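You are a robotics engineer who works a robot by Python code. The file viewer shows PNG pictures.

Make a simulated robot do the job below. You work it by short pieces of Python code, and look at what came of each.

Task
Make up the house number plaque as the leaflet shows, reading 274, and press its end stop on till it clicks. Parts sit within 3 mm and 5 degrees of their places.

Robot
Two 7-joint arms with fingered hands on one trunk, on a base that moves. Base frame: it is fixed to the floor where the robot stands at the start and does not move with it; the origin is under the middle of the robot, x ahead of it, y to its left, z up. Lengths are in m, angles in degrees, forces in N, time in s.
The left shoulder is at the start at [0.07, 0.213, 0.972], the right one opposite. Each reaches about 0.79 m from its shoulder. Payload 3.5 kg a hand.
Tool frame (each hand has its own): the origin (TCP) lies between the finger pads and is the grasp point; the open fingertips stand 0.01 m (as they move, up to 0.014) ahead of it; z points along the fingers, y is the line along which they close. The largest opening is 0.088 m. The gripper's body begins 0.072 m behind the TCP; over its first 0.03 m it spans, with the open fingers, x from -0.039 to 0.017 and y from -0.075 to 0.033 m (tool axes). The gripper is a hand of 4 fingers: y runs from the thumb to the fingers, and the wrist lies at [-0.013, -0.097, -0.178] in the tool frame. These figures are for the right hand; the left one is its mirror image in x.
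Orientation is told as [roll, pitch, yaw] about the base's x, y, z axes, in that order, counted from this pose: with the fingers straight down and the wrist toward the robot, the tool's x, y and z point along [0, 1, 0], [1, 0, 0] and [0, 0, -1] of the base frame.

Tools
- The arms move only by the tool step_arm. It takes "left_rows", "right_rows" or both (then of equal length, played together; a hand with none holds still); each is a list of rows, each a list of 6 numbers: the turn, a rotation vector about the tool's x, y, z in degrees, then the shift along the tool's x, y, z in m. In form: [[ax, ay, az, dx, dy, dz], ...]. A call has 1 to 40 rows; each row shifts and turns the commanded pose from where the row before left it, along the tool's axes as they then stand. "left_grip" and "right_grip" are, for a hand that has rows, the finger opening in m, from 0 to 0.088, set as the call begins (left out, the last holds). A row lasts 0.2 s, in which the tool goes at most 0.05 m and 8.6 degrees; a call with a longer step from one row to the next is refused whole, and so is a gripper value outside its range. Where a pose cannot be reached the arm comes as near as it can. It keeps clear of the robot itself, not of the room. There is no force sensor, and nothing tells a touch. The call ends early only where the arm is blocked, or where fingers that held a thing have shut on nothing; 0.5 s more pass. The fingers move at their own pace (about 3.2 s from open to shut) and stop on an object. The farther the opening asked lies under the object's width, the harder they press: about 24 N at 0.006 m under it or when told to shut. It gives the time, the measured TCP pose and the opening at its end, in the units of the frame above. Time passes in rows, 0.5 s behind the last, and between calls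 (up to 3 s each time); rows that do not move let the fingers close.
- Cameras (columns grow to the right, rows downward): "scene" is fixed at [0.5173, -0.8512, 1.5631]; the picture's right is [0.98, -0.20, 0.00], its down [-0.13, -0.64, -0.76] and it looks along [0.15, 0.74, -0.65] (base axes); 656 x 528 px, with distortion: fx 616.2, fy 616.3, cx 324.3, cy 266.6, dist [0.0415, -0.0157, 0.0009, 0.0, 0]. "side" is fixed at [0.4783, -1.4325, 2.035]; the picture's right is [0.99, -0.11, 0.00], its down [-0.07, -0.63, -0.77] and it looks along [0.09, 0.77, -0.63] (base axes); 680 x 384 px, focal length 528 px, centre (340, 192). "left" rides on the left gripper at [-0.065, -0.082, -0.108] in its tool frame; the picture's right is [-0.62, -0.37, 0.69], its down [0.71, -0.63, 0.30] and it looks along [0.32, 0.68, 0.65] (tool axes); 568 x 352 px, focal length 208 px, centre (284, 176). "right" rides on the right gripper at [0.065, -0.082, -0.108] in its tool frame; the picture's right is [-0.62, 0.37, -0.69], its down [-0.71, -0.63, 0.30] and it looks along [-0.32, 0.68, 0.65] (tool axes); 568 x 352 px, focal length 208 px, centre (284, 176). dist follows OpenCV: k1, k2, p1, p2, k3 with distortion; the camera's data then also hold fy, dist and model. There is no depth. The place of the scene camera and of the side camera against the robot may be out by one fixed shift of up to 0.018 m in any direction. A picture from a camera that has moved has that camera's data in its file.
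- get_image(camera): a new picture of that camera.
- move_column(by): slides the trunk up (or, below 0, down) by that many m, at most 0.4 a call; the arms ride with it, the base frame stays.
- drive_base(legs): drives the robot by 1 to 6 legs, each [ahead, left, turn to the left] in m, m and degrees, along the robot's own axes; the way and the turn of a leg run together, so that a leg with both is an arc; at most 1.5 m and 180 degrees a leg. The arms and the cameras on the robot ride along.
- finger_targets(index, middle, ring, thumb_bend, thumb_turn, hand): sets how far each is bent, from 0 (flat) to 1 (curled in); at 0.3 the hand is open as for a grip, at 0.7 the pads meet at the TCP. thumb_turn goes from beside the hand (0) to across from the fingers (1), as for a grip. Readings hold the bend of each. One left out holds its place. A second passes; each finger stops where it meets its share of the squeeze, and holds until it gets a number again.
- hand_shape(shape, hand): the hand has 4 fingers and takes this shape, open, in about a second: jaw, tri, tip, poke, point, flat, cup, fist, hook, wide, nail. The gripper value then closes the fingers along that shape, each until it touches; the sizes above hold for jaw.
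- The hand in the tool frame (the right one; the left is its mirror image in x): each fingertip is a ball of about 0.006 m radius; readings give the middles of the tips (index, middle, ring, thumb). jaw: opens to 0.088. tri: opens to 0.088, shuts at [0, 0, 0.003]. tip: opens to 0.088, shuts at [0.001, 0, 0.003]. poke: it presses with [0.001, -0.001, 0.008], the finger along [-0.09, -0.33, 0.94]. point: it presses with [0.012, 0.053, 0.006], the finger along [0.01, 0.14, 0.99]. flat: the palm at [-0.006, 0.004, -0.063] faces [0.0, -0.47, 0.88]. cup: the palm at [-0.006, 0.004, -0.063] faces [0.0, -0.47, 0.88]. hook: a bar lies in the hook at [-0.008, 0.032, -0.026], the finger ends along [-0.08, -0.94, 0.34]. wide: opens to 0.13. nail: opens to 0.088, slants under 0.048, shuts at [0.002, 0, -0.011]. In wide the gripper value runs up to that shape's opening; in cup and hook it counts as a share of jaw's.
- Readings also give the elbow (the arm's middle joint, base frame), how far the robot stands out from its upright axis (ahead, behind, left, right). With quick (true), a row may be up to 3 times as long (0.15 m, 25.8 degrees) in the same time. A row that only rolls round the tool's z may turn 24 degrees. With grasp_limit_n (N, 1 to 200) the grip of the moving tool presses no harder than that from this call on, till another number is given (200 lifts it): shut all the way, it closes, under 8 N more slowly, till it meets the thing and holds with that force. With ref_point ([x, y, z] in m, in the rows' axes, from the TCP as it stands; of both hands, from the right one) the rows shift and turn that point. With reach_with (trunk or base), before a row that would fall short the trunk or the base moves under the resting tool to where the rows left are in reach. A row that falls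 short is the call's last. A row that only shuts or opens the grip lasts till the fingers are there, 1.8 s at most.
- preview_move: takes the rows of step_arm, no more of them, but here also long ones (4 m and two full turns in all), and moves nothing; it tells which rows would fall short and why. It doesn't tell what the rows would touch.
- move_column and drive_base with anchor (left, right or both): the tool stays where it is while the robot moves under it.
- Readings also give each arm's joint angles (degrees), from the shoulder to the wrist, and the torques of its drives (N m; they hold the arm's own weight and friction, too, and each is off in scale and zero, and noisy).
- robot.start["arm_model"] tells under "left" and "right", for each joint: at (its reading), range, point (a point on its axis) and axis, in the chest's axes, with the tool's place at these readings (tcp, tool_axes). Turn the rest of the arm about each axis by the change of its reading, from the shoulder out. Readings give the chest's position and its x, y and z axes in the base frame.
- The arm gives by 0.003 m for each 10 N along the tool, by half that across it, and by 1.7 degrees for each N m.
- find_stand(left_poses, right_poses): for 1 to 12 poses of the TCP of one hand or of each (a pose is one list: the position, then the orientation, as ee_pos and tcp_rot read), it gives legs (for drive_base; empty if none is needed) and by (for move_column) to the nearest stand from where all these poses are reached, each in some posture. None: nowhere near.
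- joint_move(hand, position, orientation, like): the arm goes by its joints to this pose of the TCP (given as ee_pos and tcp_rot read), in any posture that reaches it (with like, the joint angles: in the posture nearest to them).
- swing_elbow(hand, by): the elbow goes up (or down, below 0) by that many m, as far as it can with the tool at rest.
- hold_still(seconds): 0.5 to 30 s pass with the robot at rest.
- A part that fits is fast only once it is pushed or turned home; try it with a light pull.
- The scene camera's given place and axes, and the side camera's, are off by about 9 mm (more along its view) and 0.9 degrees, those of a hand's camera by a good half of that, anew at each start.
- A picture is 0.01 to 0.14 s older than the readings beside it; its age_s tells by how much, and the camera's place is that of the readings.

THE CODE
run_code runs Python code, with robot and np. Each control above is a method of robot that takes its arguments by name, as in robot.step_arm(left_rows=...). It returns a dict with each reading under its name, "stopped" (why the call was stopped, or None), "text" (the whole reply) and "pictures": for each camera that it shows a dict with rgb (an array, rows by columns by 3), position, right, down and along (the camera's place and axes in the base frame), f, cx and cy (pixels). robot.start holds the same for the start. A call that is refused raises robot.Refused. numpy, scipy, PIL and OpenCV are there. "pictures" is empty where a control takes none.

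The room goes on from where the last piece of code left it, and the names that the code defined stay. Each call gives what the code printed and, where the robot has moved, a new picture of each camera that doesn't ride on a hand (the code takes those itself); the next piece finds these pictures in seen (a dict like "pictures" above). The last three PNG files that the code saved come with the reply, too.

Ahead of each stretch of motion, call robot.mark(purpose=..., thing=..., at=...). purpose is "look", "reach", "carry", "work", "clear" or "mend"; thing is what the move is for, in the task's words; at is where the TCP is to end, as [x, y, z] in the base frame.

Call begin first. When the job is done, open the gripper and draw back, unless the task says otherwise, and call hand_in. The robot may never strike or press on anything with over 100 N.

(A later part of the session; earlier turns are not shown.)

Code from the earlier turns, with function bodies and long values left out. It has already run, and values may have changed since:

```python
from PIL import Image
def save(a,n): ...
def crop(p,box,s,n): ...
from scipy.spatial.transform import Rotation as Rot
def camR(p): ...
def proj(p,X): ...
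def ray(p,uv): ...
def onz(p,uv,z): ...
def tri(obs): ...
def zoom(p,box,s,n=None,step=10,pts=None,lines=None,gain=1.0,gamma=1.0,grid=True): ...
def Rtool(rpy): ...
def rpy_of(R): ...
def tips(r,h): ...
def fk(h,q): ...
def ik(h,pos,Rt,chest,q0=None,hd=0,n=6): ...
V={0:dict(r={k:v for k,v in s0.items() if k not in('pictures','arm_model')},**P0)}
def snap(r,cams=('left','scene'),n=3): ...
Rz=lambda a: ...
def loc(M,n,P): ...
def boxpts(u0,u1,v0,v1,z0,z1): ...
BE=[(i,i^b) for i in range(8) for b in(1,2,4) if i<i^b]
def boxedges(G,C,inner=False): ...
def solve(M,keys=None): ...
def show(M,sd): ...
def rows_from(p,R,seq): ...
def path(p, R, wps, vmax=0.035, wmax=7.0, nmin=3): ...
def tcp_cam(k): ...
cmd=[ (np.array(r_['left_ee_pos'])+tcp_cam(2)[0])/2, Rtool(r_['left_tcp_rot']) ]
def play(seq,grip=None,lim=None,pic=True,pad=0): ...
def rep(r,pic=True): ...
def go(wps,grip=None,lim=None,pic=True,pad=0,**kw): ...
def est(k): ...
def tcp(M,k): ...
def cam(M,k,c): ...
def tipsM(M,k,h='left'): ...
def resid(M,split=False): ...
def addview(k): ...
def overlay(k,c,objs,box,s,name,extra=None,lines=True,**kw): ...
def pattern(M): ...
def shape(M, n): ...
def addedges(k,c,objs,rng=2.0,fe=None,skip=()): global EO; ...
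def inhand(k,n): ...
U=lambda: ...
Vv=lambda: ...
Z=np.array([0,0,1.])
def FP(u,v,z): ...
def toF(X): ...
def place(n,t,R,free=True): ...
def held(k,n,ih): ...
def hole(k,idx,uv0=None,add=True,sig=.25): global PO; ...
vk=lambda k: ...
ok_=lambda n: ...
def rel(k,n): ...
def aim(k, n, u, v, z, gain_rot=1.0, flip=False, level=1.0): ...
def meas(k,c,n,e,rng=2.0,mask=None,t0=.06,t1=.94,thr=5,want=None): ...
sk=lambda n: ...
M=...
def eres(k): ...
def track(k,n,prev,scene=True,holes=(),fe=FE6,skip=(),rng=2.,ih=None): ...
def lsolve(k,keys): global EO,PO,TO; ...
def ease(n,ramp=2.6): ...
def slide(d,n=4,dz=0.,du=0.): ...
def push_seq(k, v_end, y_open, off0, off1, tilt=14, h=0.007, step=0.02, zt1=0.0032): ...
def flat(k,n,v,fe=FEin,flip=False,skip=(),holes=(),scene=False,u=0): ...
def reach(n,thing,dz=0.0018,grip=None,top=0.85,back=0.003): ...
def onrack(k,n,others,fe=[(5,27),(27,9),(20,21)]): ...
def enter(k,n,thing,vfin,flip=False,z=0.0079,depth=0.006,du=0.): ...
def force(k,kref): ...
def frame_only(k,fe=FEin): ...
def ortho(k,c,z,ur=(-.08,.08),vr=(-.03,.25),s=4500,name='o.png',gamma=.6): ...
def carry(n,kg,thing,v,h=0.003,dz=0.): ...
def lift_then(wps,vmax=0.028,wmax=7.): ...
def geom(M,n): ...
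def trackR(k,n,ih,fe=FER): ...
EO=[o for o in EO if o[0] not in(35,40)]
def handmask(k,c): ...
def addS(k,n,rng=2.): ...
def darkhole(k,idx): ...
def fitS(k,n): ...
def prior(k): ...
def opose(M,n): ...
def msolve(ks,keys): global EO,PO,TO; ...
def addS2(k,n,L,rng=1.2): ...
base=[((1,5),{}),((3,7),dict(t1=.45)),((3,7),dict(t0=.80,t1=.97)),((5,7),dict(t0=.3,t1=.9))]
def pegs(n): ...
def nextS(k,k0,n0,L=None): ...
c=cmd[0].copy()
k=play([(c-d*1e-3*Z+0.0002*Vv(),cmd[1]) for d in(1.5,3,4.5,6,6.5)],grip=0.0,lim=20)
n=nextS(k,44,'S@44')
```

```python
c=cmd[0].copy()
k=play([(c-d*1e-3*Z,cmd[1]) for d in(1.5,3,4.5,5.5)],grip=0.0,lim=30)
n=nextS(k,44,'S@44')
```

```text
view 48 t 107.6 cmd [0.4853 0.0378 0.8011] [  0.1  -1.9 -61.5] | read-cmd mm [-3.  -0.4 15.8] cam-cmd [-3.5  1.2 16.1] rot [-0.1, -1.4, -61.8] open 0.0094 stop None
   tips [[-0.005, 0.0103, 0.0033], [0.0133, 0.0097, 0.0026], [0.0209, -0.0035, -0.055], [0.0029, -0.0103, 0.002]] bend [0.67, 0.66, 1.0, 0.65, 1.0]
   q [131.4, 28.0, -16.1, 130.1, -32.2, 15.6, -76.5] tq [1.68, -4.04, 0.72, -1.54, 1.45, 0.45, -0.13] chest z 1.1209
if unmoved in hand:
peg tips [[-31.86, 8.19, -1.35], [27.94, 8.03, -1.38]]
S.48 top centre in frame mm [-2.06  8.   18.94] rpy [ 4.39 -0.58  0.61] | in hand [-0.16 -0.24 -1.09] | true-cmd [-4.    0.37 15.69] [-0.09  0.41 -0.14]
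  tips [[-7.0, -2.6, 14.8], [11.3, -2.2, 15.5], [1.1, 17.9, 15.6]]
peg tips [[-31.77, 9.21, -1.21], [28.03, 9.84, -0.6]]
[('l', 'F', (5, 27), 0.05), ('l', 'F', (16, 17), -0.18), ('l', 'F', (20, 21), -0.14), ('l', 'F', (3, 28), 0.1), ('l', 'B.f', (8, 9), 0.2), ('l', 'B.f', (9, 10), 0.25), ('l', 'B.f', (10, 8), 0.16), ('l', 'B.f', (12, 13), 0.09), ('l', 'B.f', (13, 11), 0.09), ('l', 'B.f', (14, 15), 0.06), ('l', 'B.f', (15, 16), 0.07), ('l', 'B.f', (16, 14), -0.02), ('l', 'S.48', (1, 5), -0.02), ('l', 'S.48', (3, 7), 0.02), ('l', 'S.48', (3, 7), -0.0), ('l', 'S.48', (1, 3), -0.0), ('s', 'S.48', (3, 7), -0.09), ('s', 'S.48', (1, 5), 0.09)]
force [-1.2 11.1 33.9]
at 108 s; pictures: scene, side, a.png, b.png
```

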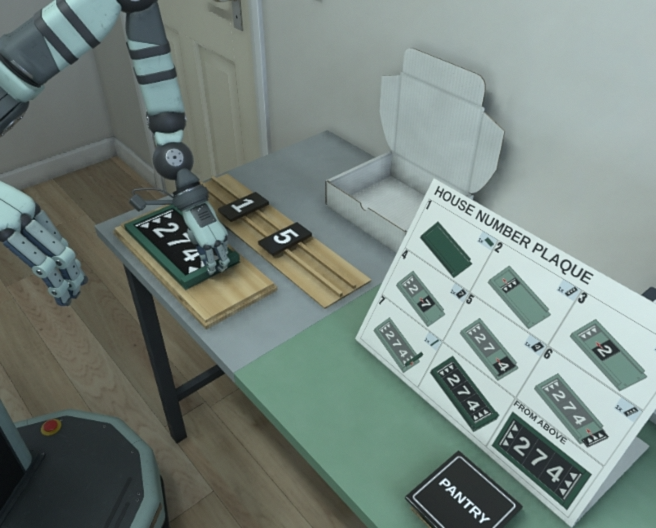

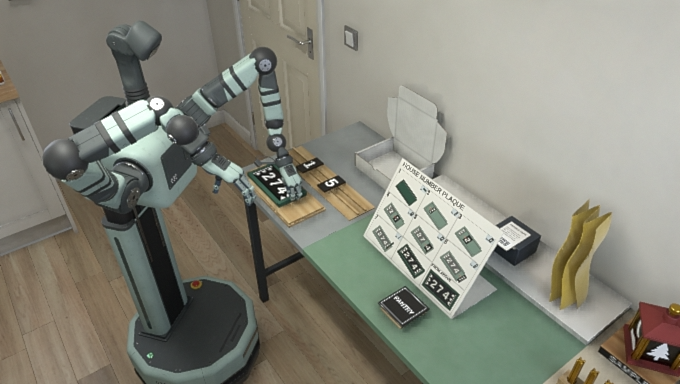

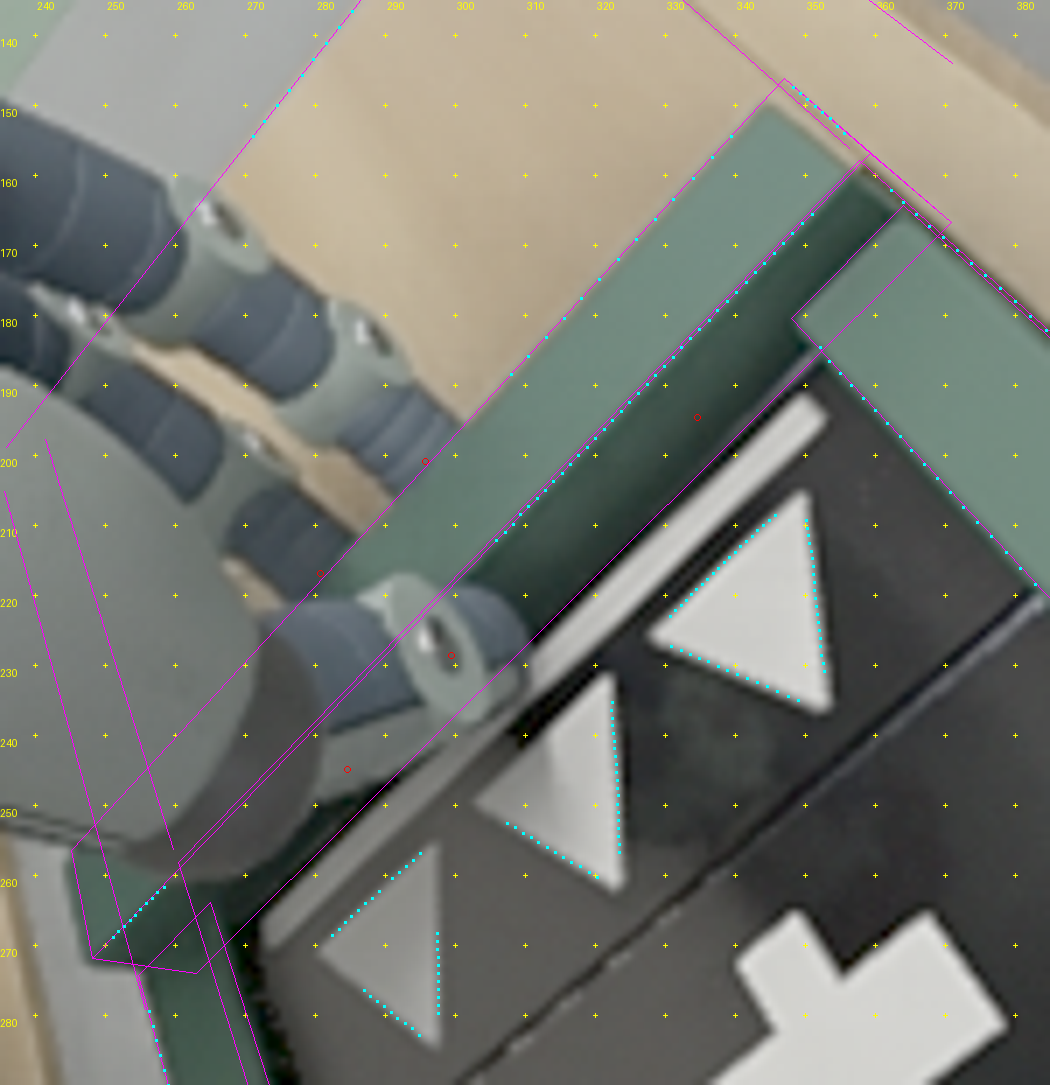

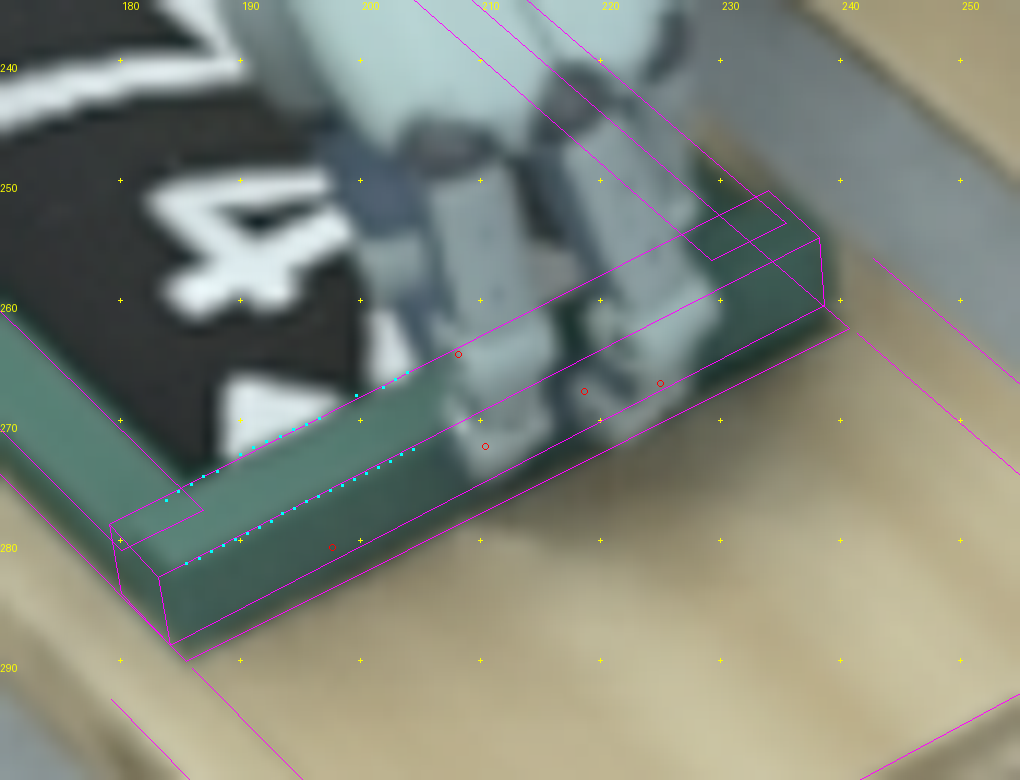

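```python
robot.mark(purpose='mend',thing='end stop',at=FP(0,0.0084,M['zf']+M['hS']+.0035).tolist())
c=cmd[0].copy();c[2]=0.8139
k=play([(c-.006*Z,cmd[1]),(c-.001*Z,cmd[1]),(c,cmd[1])]+[(c+u*1e-3*U()+v*1e-3*Vv(),cmd[1]) for u,v in[(0,-.6),(0,-1.2),(.7,-1.0),(1.5,-.6)]],grip=0.0,lim=12)
def viewS(k):
    addview(k)
    for it in range(3): addedges(k,'left',['F','B.f'],fe=[(5,27),(16,17),(20,21),(3,28)],rng=2.5,skip=[('B.f',e) for e in BE]);EO[:]=[o for o in EO if not(o[0]==k and o[2]=='B.f' and o[3] in[(17,18),(19,20)])];lsolve(k,vk(k))
    print('tcp in frame',(toF(tcp(M,k)[0])*1e3).round(2),'true-cmd',((tcp(M,k)[0]-V[k]['cmd'][0])@Rz(M['F_a'])*1e3).round(2),'force',force(k,[44]))
def orthoim(k,z,ur,vr,s=12000):
    ortho(k,'left',z,ur,vr,s,'o.png',gamma=.5);return np.array(Image.open('o.png'))
viewS(k)
for j in(44,45,46,47,48): print(j,(toF(tcp(M,j)[0])*1e3).round(2))
save(np.vstack([np.hstack([orthoim(j,.019,ur,(-.004,.030),9000) for j in(45,46,48,k)]) for ur in[(.035,.07),(-.07,-.035)]]),'o.png')
zoom(V[k]['left'],(235,135,385,290),7,'a.png',gamma=.5,grid=False)
```

```text
view 49 t 109.3 cmd [0.4869 0.038  0.8139] [  0.1  -1.9 -61.5] | read-cmd mm [-2.9  1.7  2.9] cam-cmd [-3.7  1.1  4.2] rot [0.0, -1.6, -61.6] open 0.0091 stop None
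   tips [[-0.0065, 0.0119, 0.0036], [0.0079, 0.0108, 0.0029], [0.0209, -0.0035, -0.055], [0.0, -0.0106, 0.0018]] bend [0.66, 0.66, 1.0, 0.66, 1.0]
   q [132.1, 28.3, -16.6, 130.6, -32.2, 15.5, -76.9] tq [10.48, -3.93, 1.7, -1.37, -1.05, 0.25, 0.0] chest z 1.1213
tcp in frame [ 0.43  7.1  18.66] true-cmd [-2.49  2.23  3.67] force [-1.2  0.5 -0.1]
44 [ 1.06  7.96 20.87]
45 [-0.18  8.51 18.55]
46 [ 0.01  7.88 18.55]
47 [-0.22  7.85 18.15]
48 [-1.9   7.73 17.85]
at 109 s; pictures: scene, side, o.png, a.png
```

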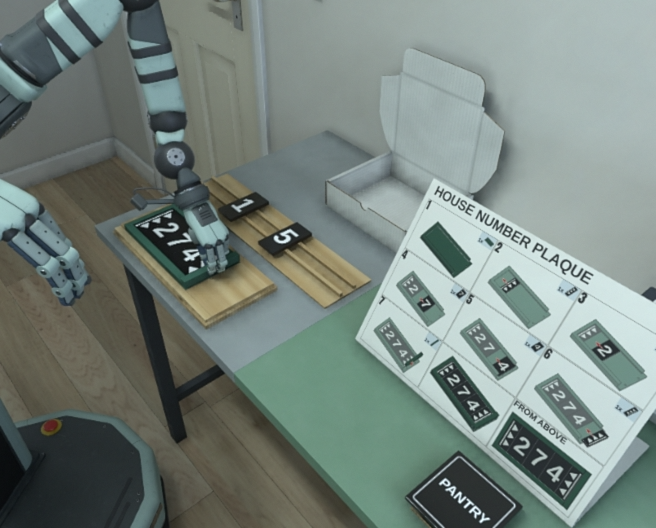

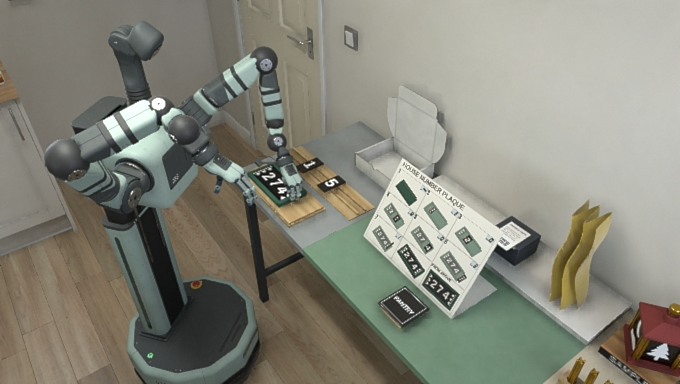

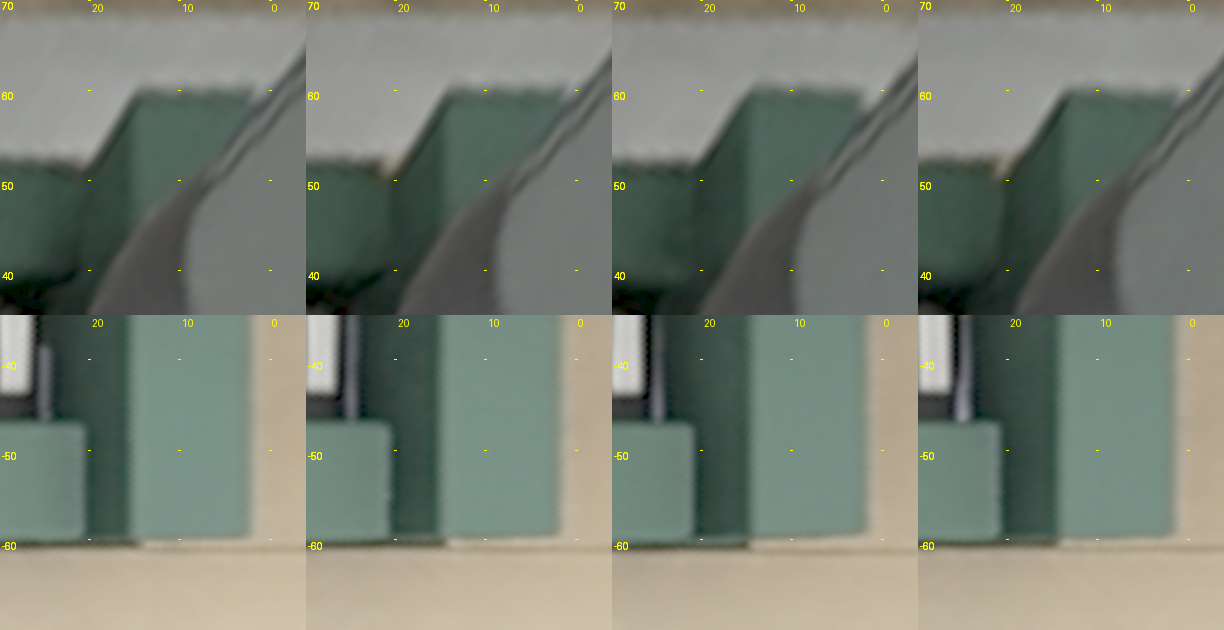

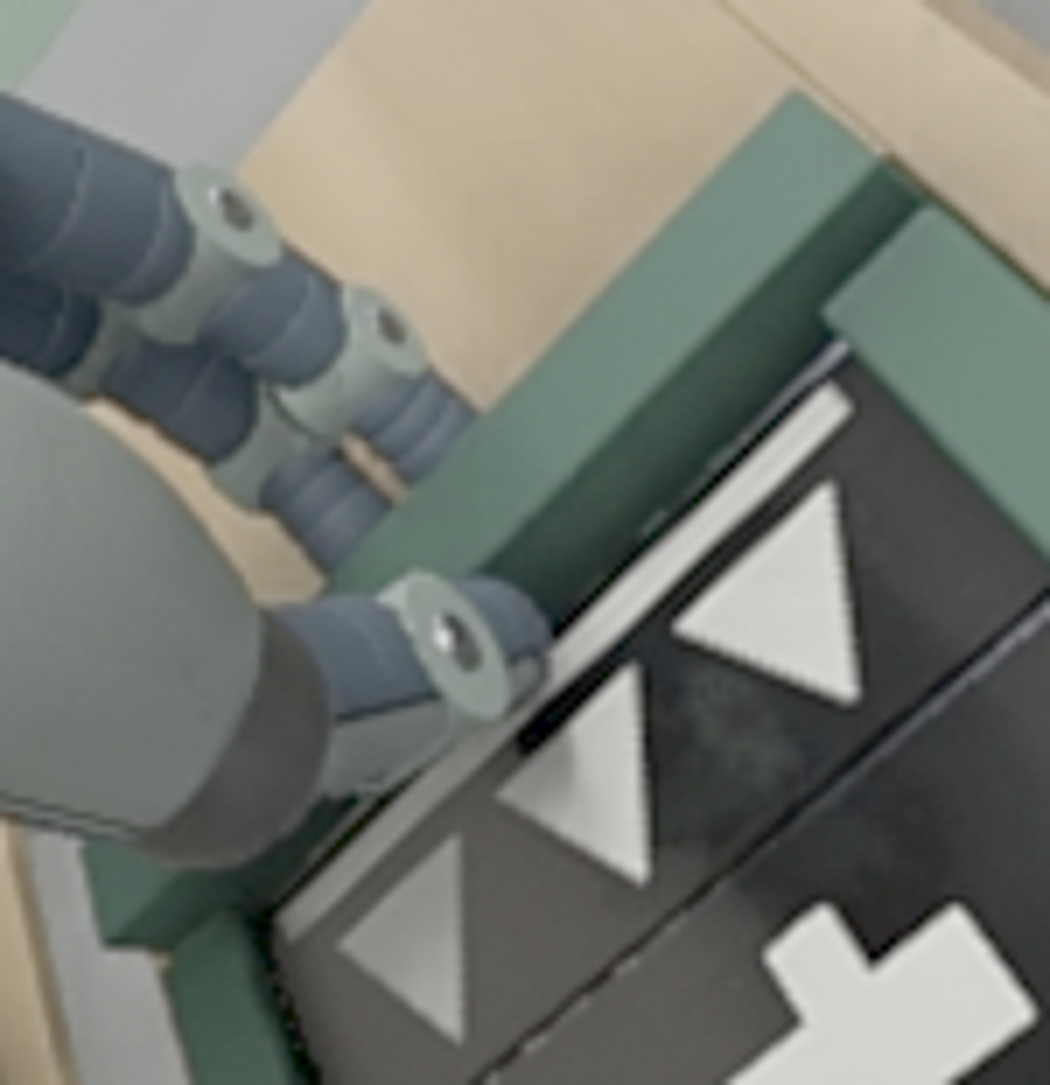

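```python
c=cmd[0].copy()
k=play([(c+u*1e-3*U()+v*1e-3*Vv(),cmd[1]) for u,v in[(1.2,.3),(2.6,.6)]])
viewS(k)
save(np.vstack([np.hstack([orthoim(j,.019,ur,(-.004,.030),9000) for j in(45,46,49,k)]) for ur in[(.035,.07),(-.07,-.035)]]),'o.png')
```

```text
view 50 t 109.9 cmd [0.4889 0.0398 0.8139] [  0.1  -1.9 -61.5] | read-cmd mm [-2.6 -0.9  4. ] cam-cmd [-3.3  0.4  4.9] rot [-0.1, -1.6, -61.6] open 0.009 stop None
   tips [[-0.0065, 0.0119, 0.0036], [0.008, 0.0112, 0.0041], [0.0209, -0.0035, -0.055], [0.0, -0.0106, 0.0018]] bend [0.65, 0.66, 1.0, 0.66, 1.0]
   q [132.2, 28.5, -16.9, 130.2, -32.4, 15.0, -77.0] tq [10.51, -3.61, 0.79, -1.88, -0.76, 0.56, -0.14] chest z 1.1212
tcp in frame [ 2.36  7.23 18.61] true-cmd [-3.15  1.76  3.61] force [-3.1 -0.9 -0.8]
at 110 s; pictures: scene, side, o.png
```

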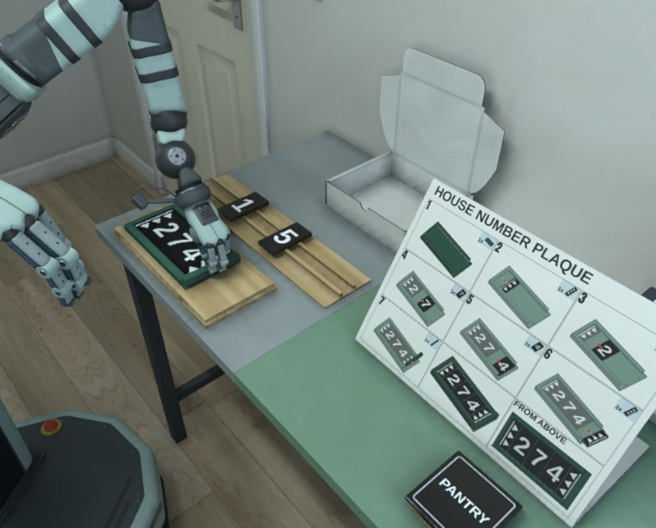

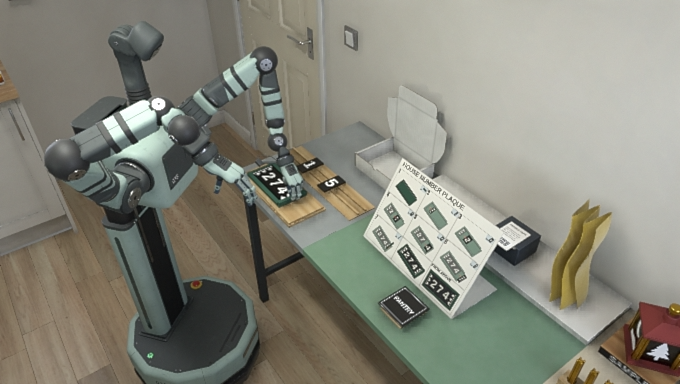

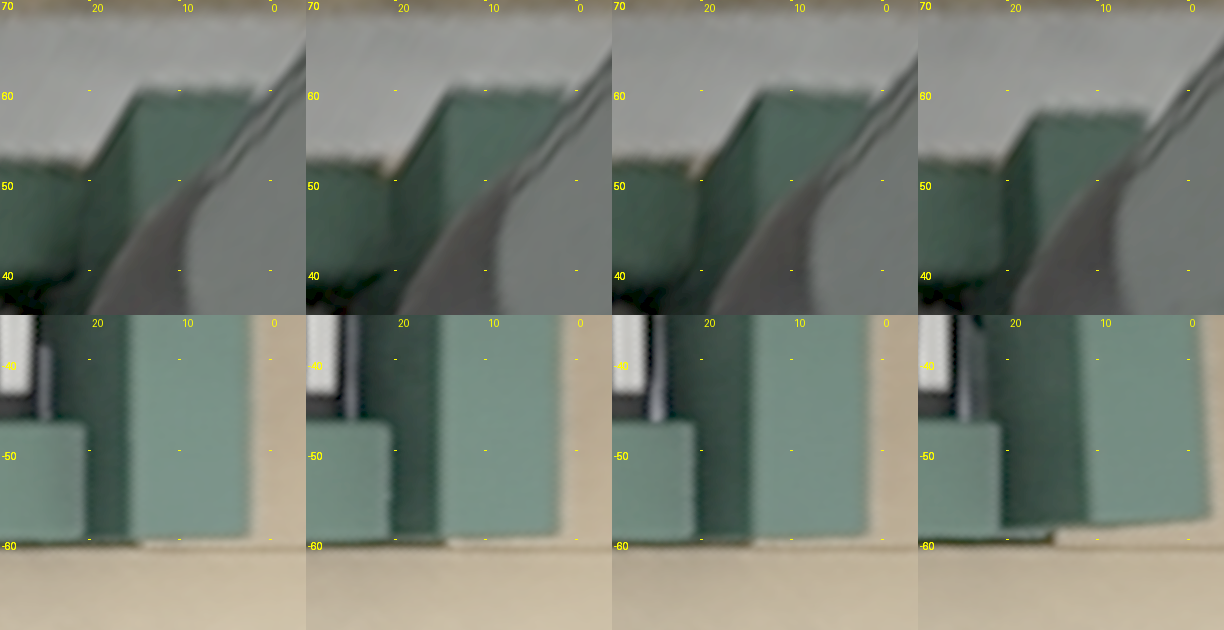

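```python
k=50;n='S.50'
place(n,FP(.002,.0075,M['zf']+.0193),Rz(M['F_a'])@Rot.from_euler('y',3.7,degrees=True).as_matrix())
LS=base+[((1,3),dict(t0=.12,t1=.8)),((2,3),dict(t0=.3,t1=.9)),((6,7),dict(t0=.68,t1=.97))]
for it in range(3): addS2(k,n,LS,rng=1.6 if it==0 else 1.1);sd=lsolve(k,ok_(n))
rel(k,n);pegs(n);eres(k);print(sd)
overlay(k,'left',['F',n],(235,135,385,290),8,'a.png',gamma=.5)
overlay(k,'scene',['F',n],(170,235,255,300),13,'b.png')
zoom(V[k]['scene'],(170,235,255,300),13,'c.png',gamma=.45,grid=False)
```

```text
S.50 top centre in frame mm [ 1.4   7.49 19.09] rpy [3.18 2.93 0.92] | in hand [-0.97 -0.24 -0.49] | true-cmd [-3.61  0.02  3.61] [-0.09  0.16 -0.07]
  tips [[-4.2, -4.7, 15.4], [10.3, -4.2, 14.8], [2.4, 17.8, 16.5]]
peg tips [[-29.49, 8.1, 0.78], [30.22, 9.06, -2.28]]
[('l', 'F', (5, 27), -0.07), ('l', 'F', (16, 17), -0.26), ('l', 'F', (20, 21), -0.17), ('l', 'F', (3, 28), 0.04), ('l', 'B.f', (8, 9), 0.23), ('l', 'B.f', (9, 10), 0.41), ('l', 'B.f', (10, 8), 0.14), ('l', 'B.f', (11, 12), 0.05), ('l', 'B.f', (12, 13), 0.1), ('l', 'B.f', (13, 11), 0.06), ('l', 'B.f', (14, 15), 0.04), ('l', 'B.f', (15, 16), 0.17), ('l', 'B.f', (16, 14), -0.05), ('l', 'S.50', (1, 5), -0.08), ('l', 'S.50', (3, 7), 0.11), ('l', 'S.50', (3, 7), -0.01), ('l', 'S.50', (5, 7), -0.03), ('l', 'S.50', (1, 3), -0.19), ('l', 'S.50', (2, 3), -0.22), ('s', 'S.50', (3, 7), 0.14), ('s', 'S.50', (1, 5), -0.11), ('s', 'S.50', (0, 4), -0.07)]
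{'S.50_x': np.float64(0.0001091213949686603), 'S.50_y': np.float64(0.00011317397551488382), 'S.50_a': np.float64(0.17777974039631017), 'S.50_z': np.float64(0.00012822464241658916), 'S.50_r': np.float64(0.874859131557935), 'S.50_p': np.float64(0.15279534965576985)}
at 110 s; pictures: a.png, b.png, c.png
```

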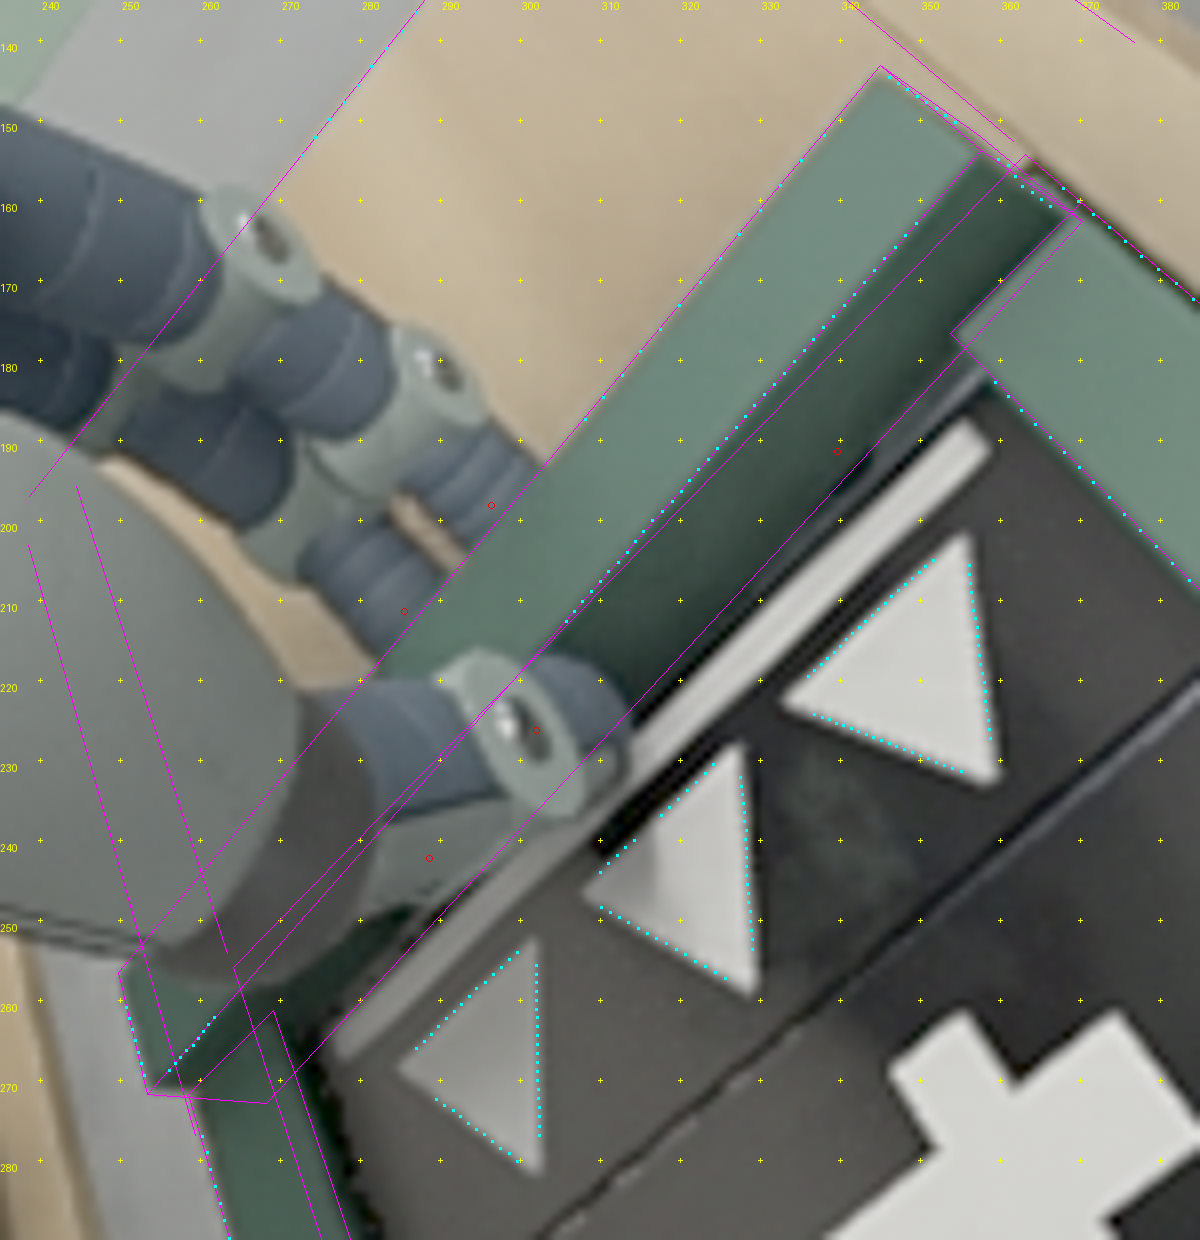

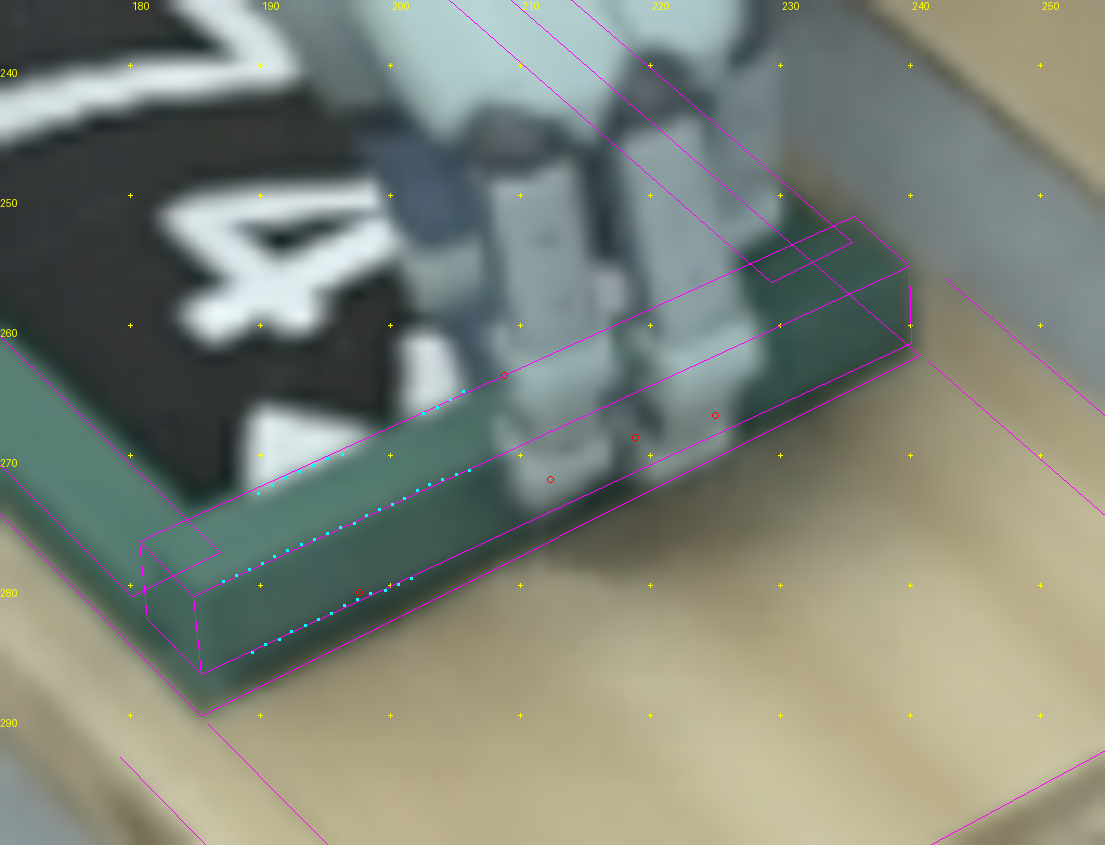

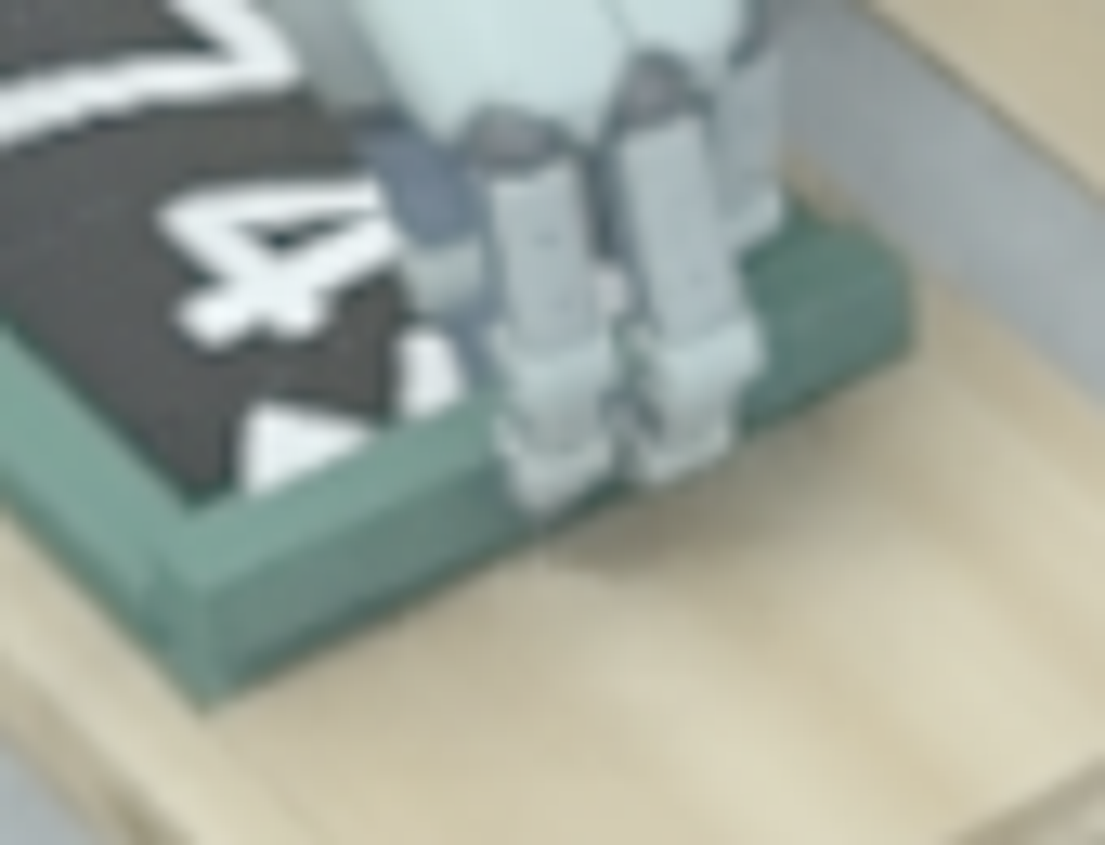

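```python
c=V[46]['cmd'][0]+0.0004*Vv();c[2]=0.8142
k=play([((c+cmd[0])/2,cmd[1]),(c,cmd[1])])
viewS(k)
def fitfree(k,u=0,v=.0083,z=.0192,p=0,L=None):
    n=f'S.{k}';place(n,FP(u,v,M['zf']+z),Rz(M['F_a'])@Rot.from_euler('y',p,degrees=True).as_matrix())
    for it in range(3): addS2(k,n,L or LS,rng=1.6 if it==0 else 1.1);lsolve(k,ok_(n))
    rel(k,n);pegs(n);eres(k)
    overlay(k,'left',['F',n],(225,125,395,290),7,'a.png',gamma=.5)
    overlay(k,'scene',['F',n],(170,235,255,300),12,'b.png');return n
fitfree(k,p=.5)
save(np.vstack([np.hstack([orthoim(j,.019,ur,(-.004,.030),9000) for j in(45,46,50,k)]) for ur in[(.035,.07),(-.07,-.035)]]),'o.png')
```

```text
view 51 t 110.7 cmd [0.4852 0.038  0.8142] [  0.1  -1.9 -61.5] | read-cmd mm [-1.4  1.4  3.3] cam-cmd [-1.5  2.7  3.9] rot [-0.1, -1.6, -61.5] open 0.009 stop None
   tips [[-0.0065, 0.0119, 0.0036], [0.008, 0.0112, 0.0041], [0.0209, -0.0035, -0.055], [0.0, -0.0106, 0.0018]] bend [0.66, 0.65, 1.0, 0.66, 1.0]
   q [132.2, 28.4, -16.7, 130.7, -32.3, 15.6, -77.1] tq [9.3, -4.56, 1.82, 0.22, -0.93, -0.04, -0.01] chest z 1.1213
tcp in frame [ 0.86  7.55 18.67] true-cmd [-0.56  1.88  3.37] force [0.8 0.3 1.7]
S.51 top centre in frame mm [ 0.34  7.76 19.05] rpy [3.94 1.22 0.28] | in hand [-0.52 -0.2  -0.39] | true-cmd [-1.39  1.38  3.37] [-0.07  0.25  0.01]
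  tips [[-5.7, -4.4, 15.4], [8.8, -3.8, 14.9], [0.9, 18.1, 16.6]]
peg tips [[-29.98, 8.98, -0.16], [29.8, 9.28, -1.43]]
[('l', 'F', (5, 27), 0.05), ('l', 'F', (16, 17), -0.3), ('l', 'F', (20, 21), -0.13), ('l', 'F', (3, 28), 0.17), ('l', 'B.f', (8, 9), 0.27), ('l', 'B.f', (9, 10), 0.09), ('l', 'B.f', (10, 8), 0.1), ('l', 'B.f', (11, 12), -0.05), ('l', 'B.f', (12, 13), 0.07), ('l', 'B.f', (13, 11), 0.05), ('l', 'B.f', (14, 15), 0.01), ('l', 'B.f', (15, 16), 0.15), ('l', 'B.f', (16, 14), -0.03), ('l', 'S.51', (1, 5), -0.07), ('l', 'S.51', (3, 7), 0.07), ('l', 'S.51', (3, 7), 0.01), ('l', 'S.51', (5, 7), -0.01), ('l', 'S.51', (1, 3), 0.01), ('s', 'S.51', (3, 7), -0.02), ('s', 'S.51', (1, 5), -0.01)]
at 111 s; pictures: scene, side, a.png, b.png, o.png
```

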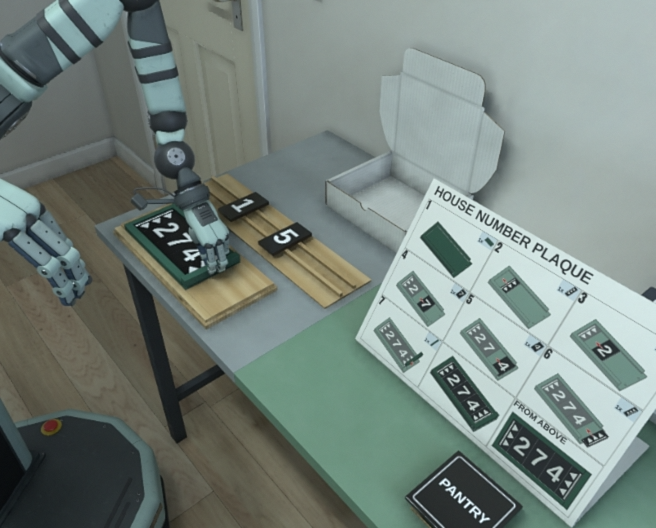

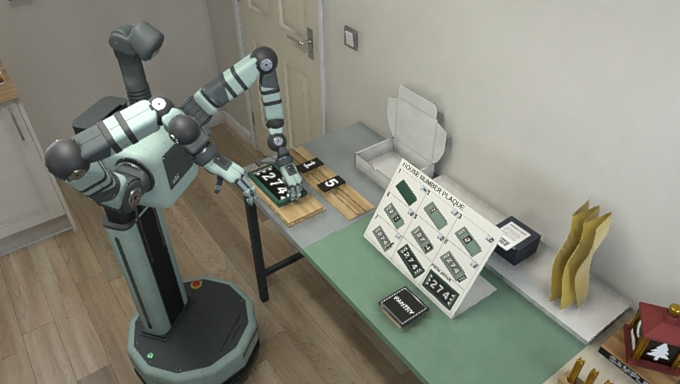

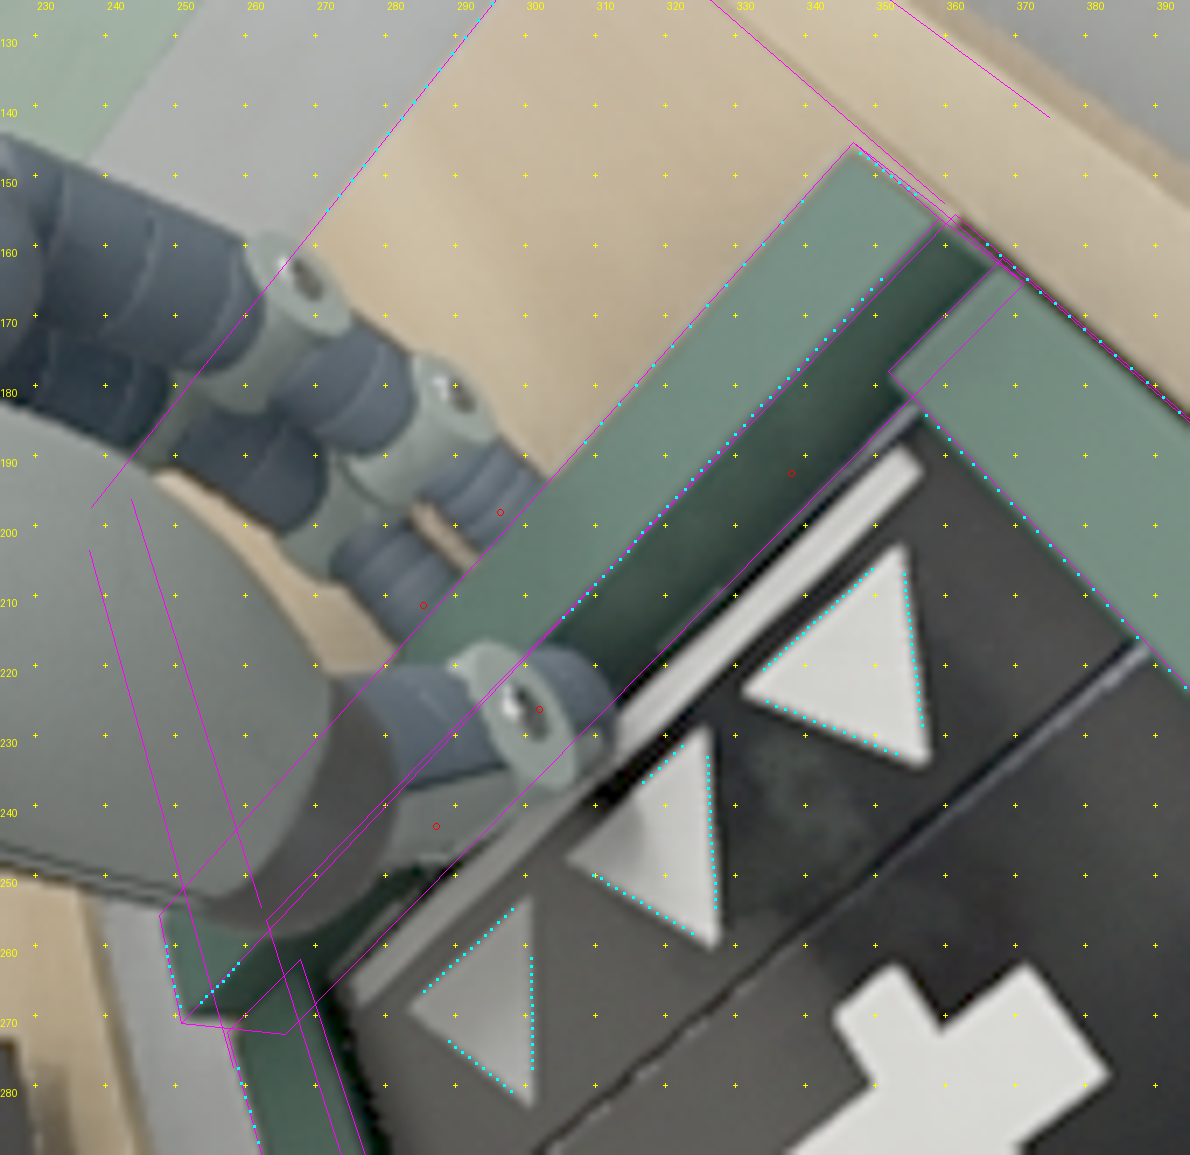

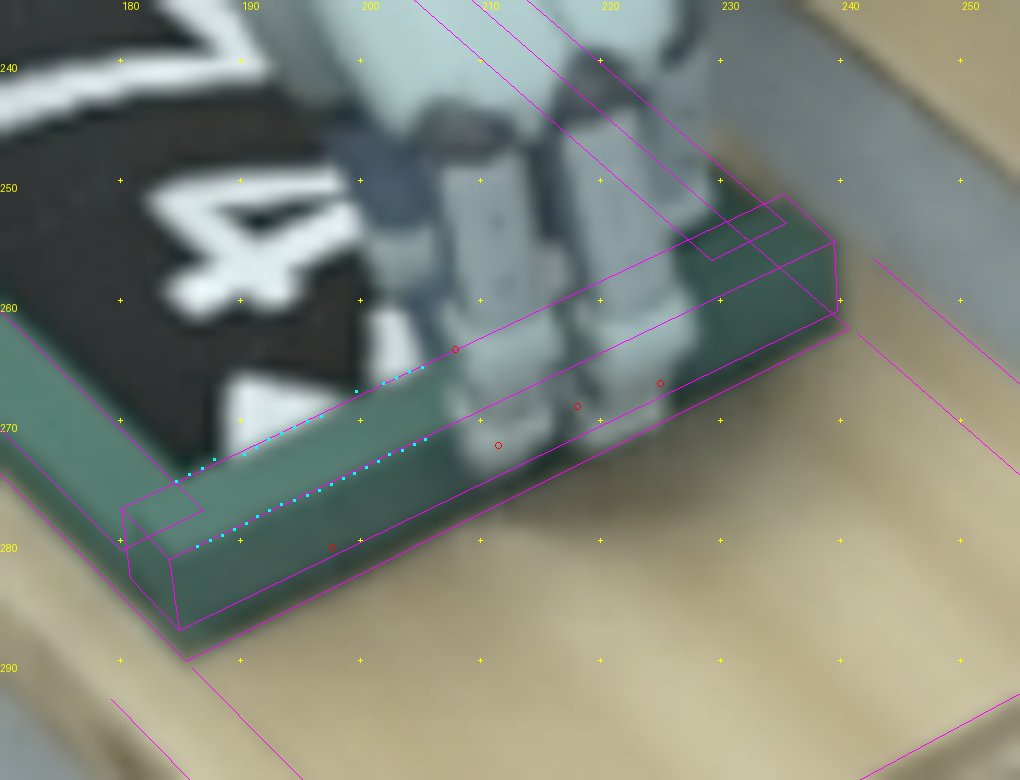

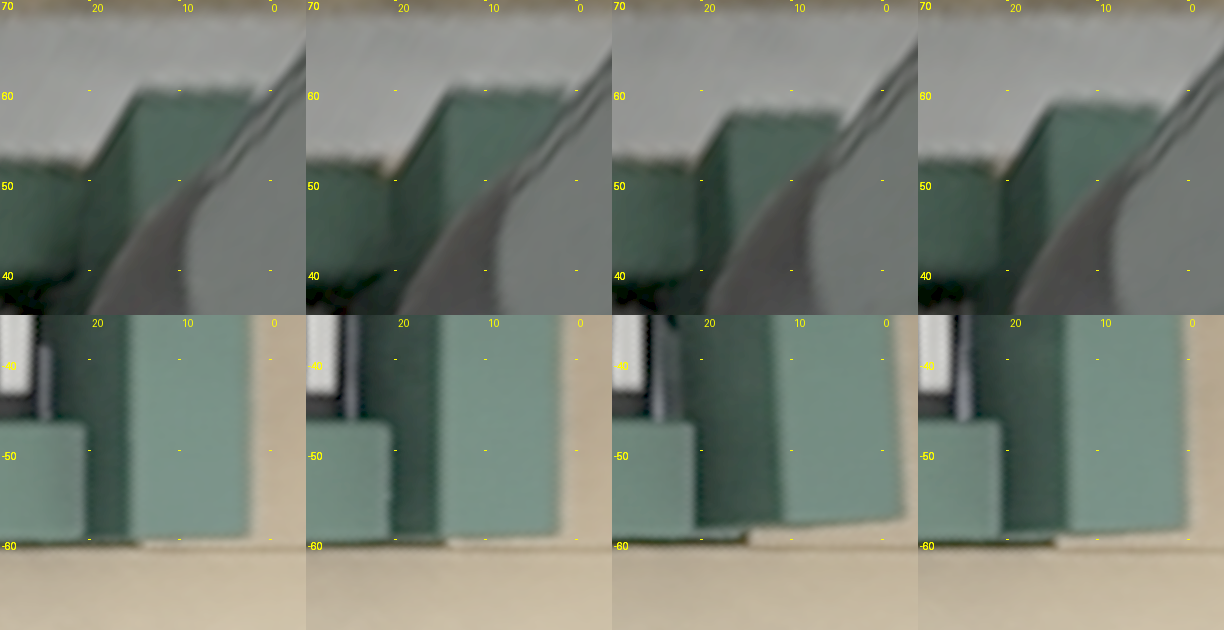

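```python
robot.mark(purpose='work',thing='end stop',at=FP(0,0.027,M['zf']+M['hS']+.0095).tolist())
c=cmd[0]+0.0004*Vv()-0.0003*U()
k=play([(c,cmd[1]),(c,cmd[1]),(c+.001*Z,cmd[1]),(c+.004*Z,cmd[1])],grip=0.024)
viewS(k)
save(np.vstack([np.hstack([orthoim(j,z,ur,(-.004,.030),9000) for j,z in((46,.019),(k,.019),(k,.017),(k,.015))]) for ur in[(.035,.07),(-.07,-.035)]]),'o.png')
place('S.t',FP(0,.0084,M['zf']+M['hS']),Rz(M['F_a']))
overlay(k,'left',['F','S.t'],(225,125,395,290),7,'a.png',gamma=.5)
overlay(k,'scene',['F','S.t'],(170,235,255,300),12,'b.png')
```

```text
view 52 t 113.0 cmd [0.4848 0.0382 0.8182] [  0.1  -1.9 -61.5] | read-cmd mm [-0.9  1.   2.6] cam-cmd [-2.6  1.6  3. ] rot [-0.1, -1.6, -61.6] open 0.0241 stop None
   tips [[-0.0069, 0.0182, 0.0036], [0.0079, 0.018, 0.0022], [0.0212, -0.0058, -0.0468], [-0.0014, -0.0186, 0.0031]] bend [0.58, 0.59, 0.95, 0.59, 1.0]
   q [133.0, 28.2, -17.1, 131.4, -32.3, 15.5, -77.1] tq [10.61, -3.77, 1.1, -0.12, -0.93, -0.02, -0.02] chest z 1.1212
tcp in frame [-0.78  8.22 21.71] true-cmd [-1.9   2.15  2.41] force [-0.2 -3.4 -4.4]
at 113 s; pictures: scene, side, o.png, a.png, b.png
```

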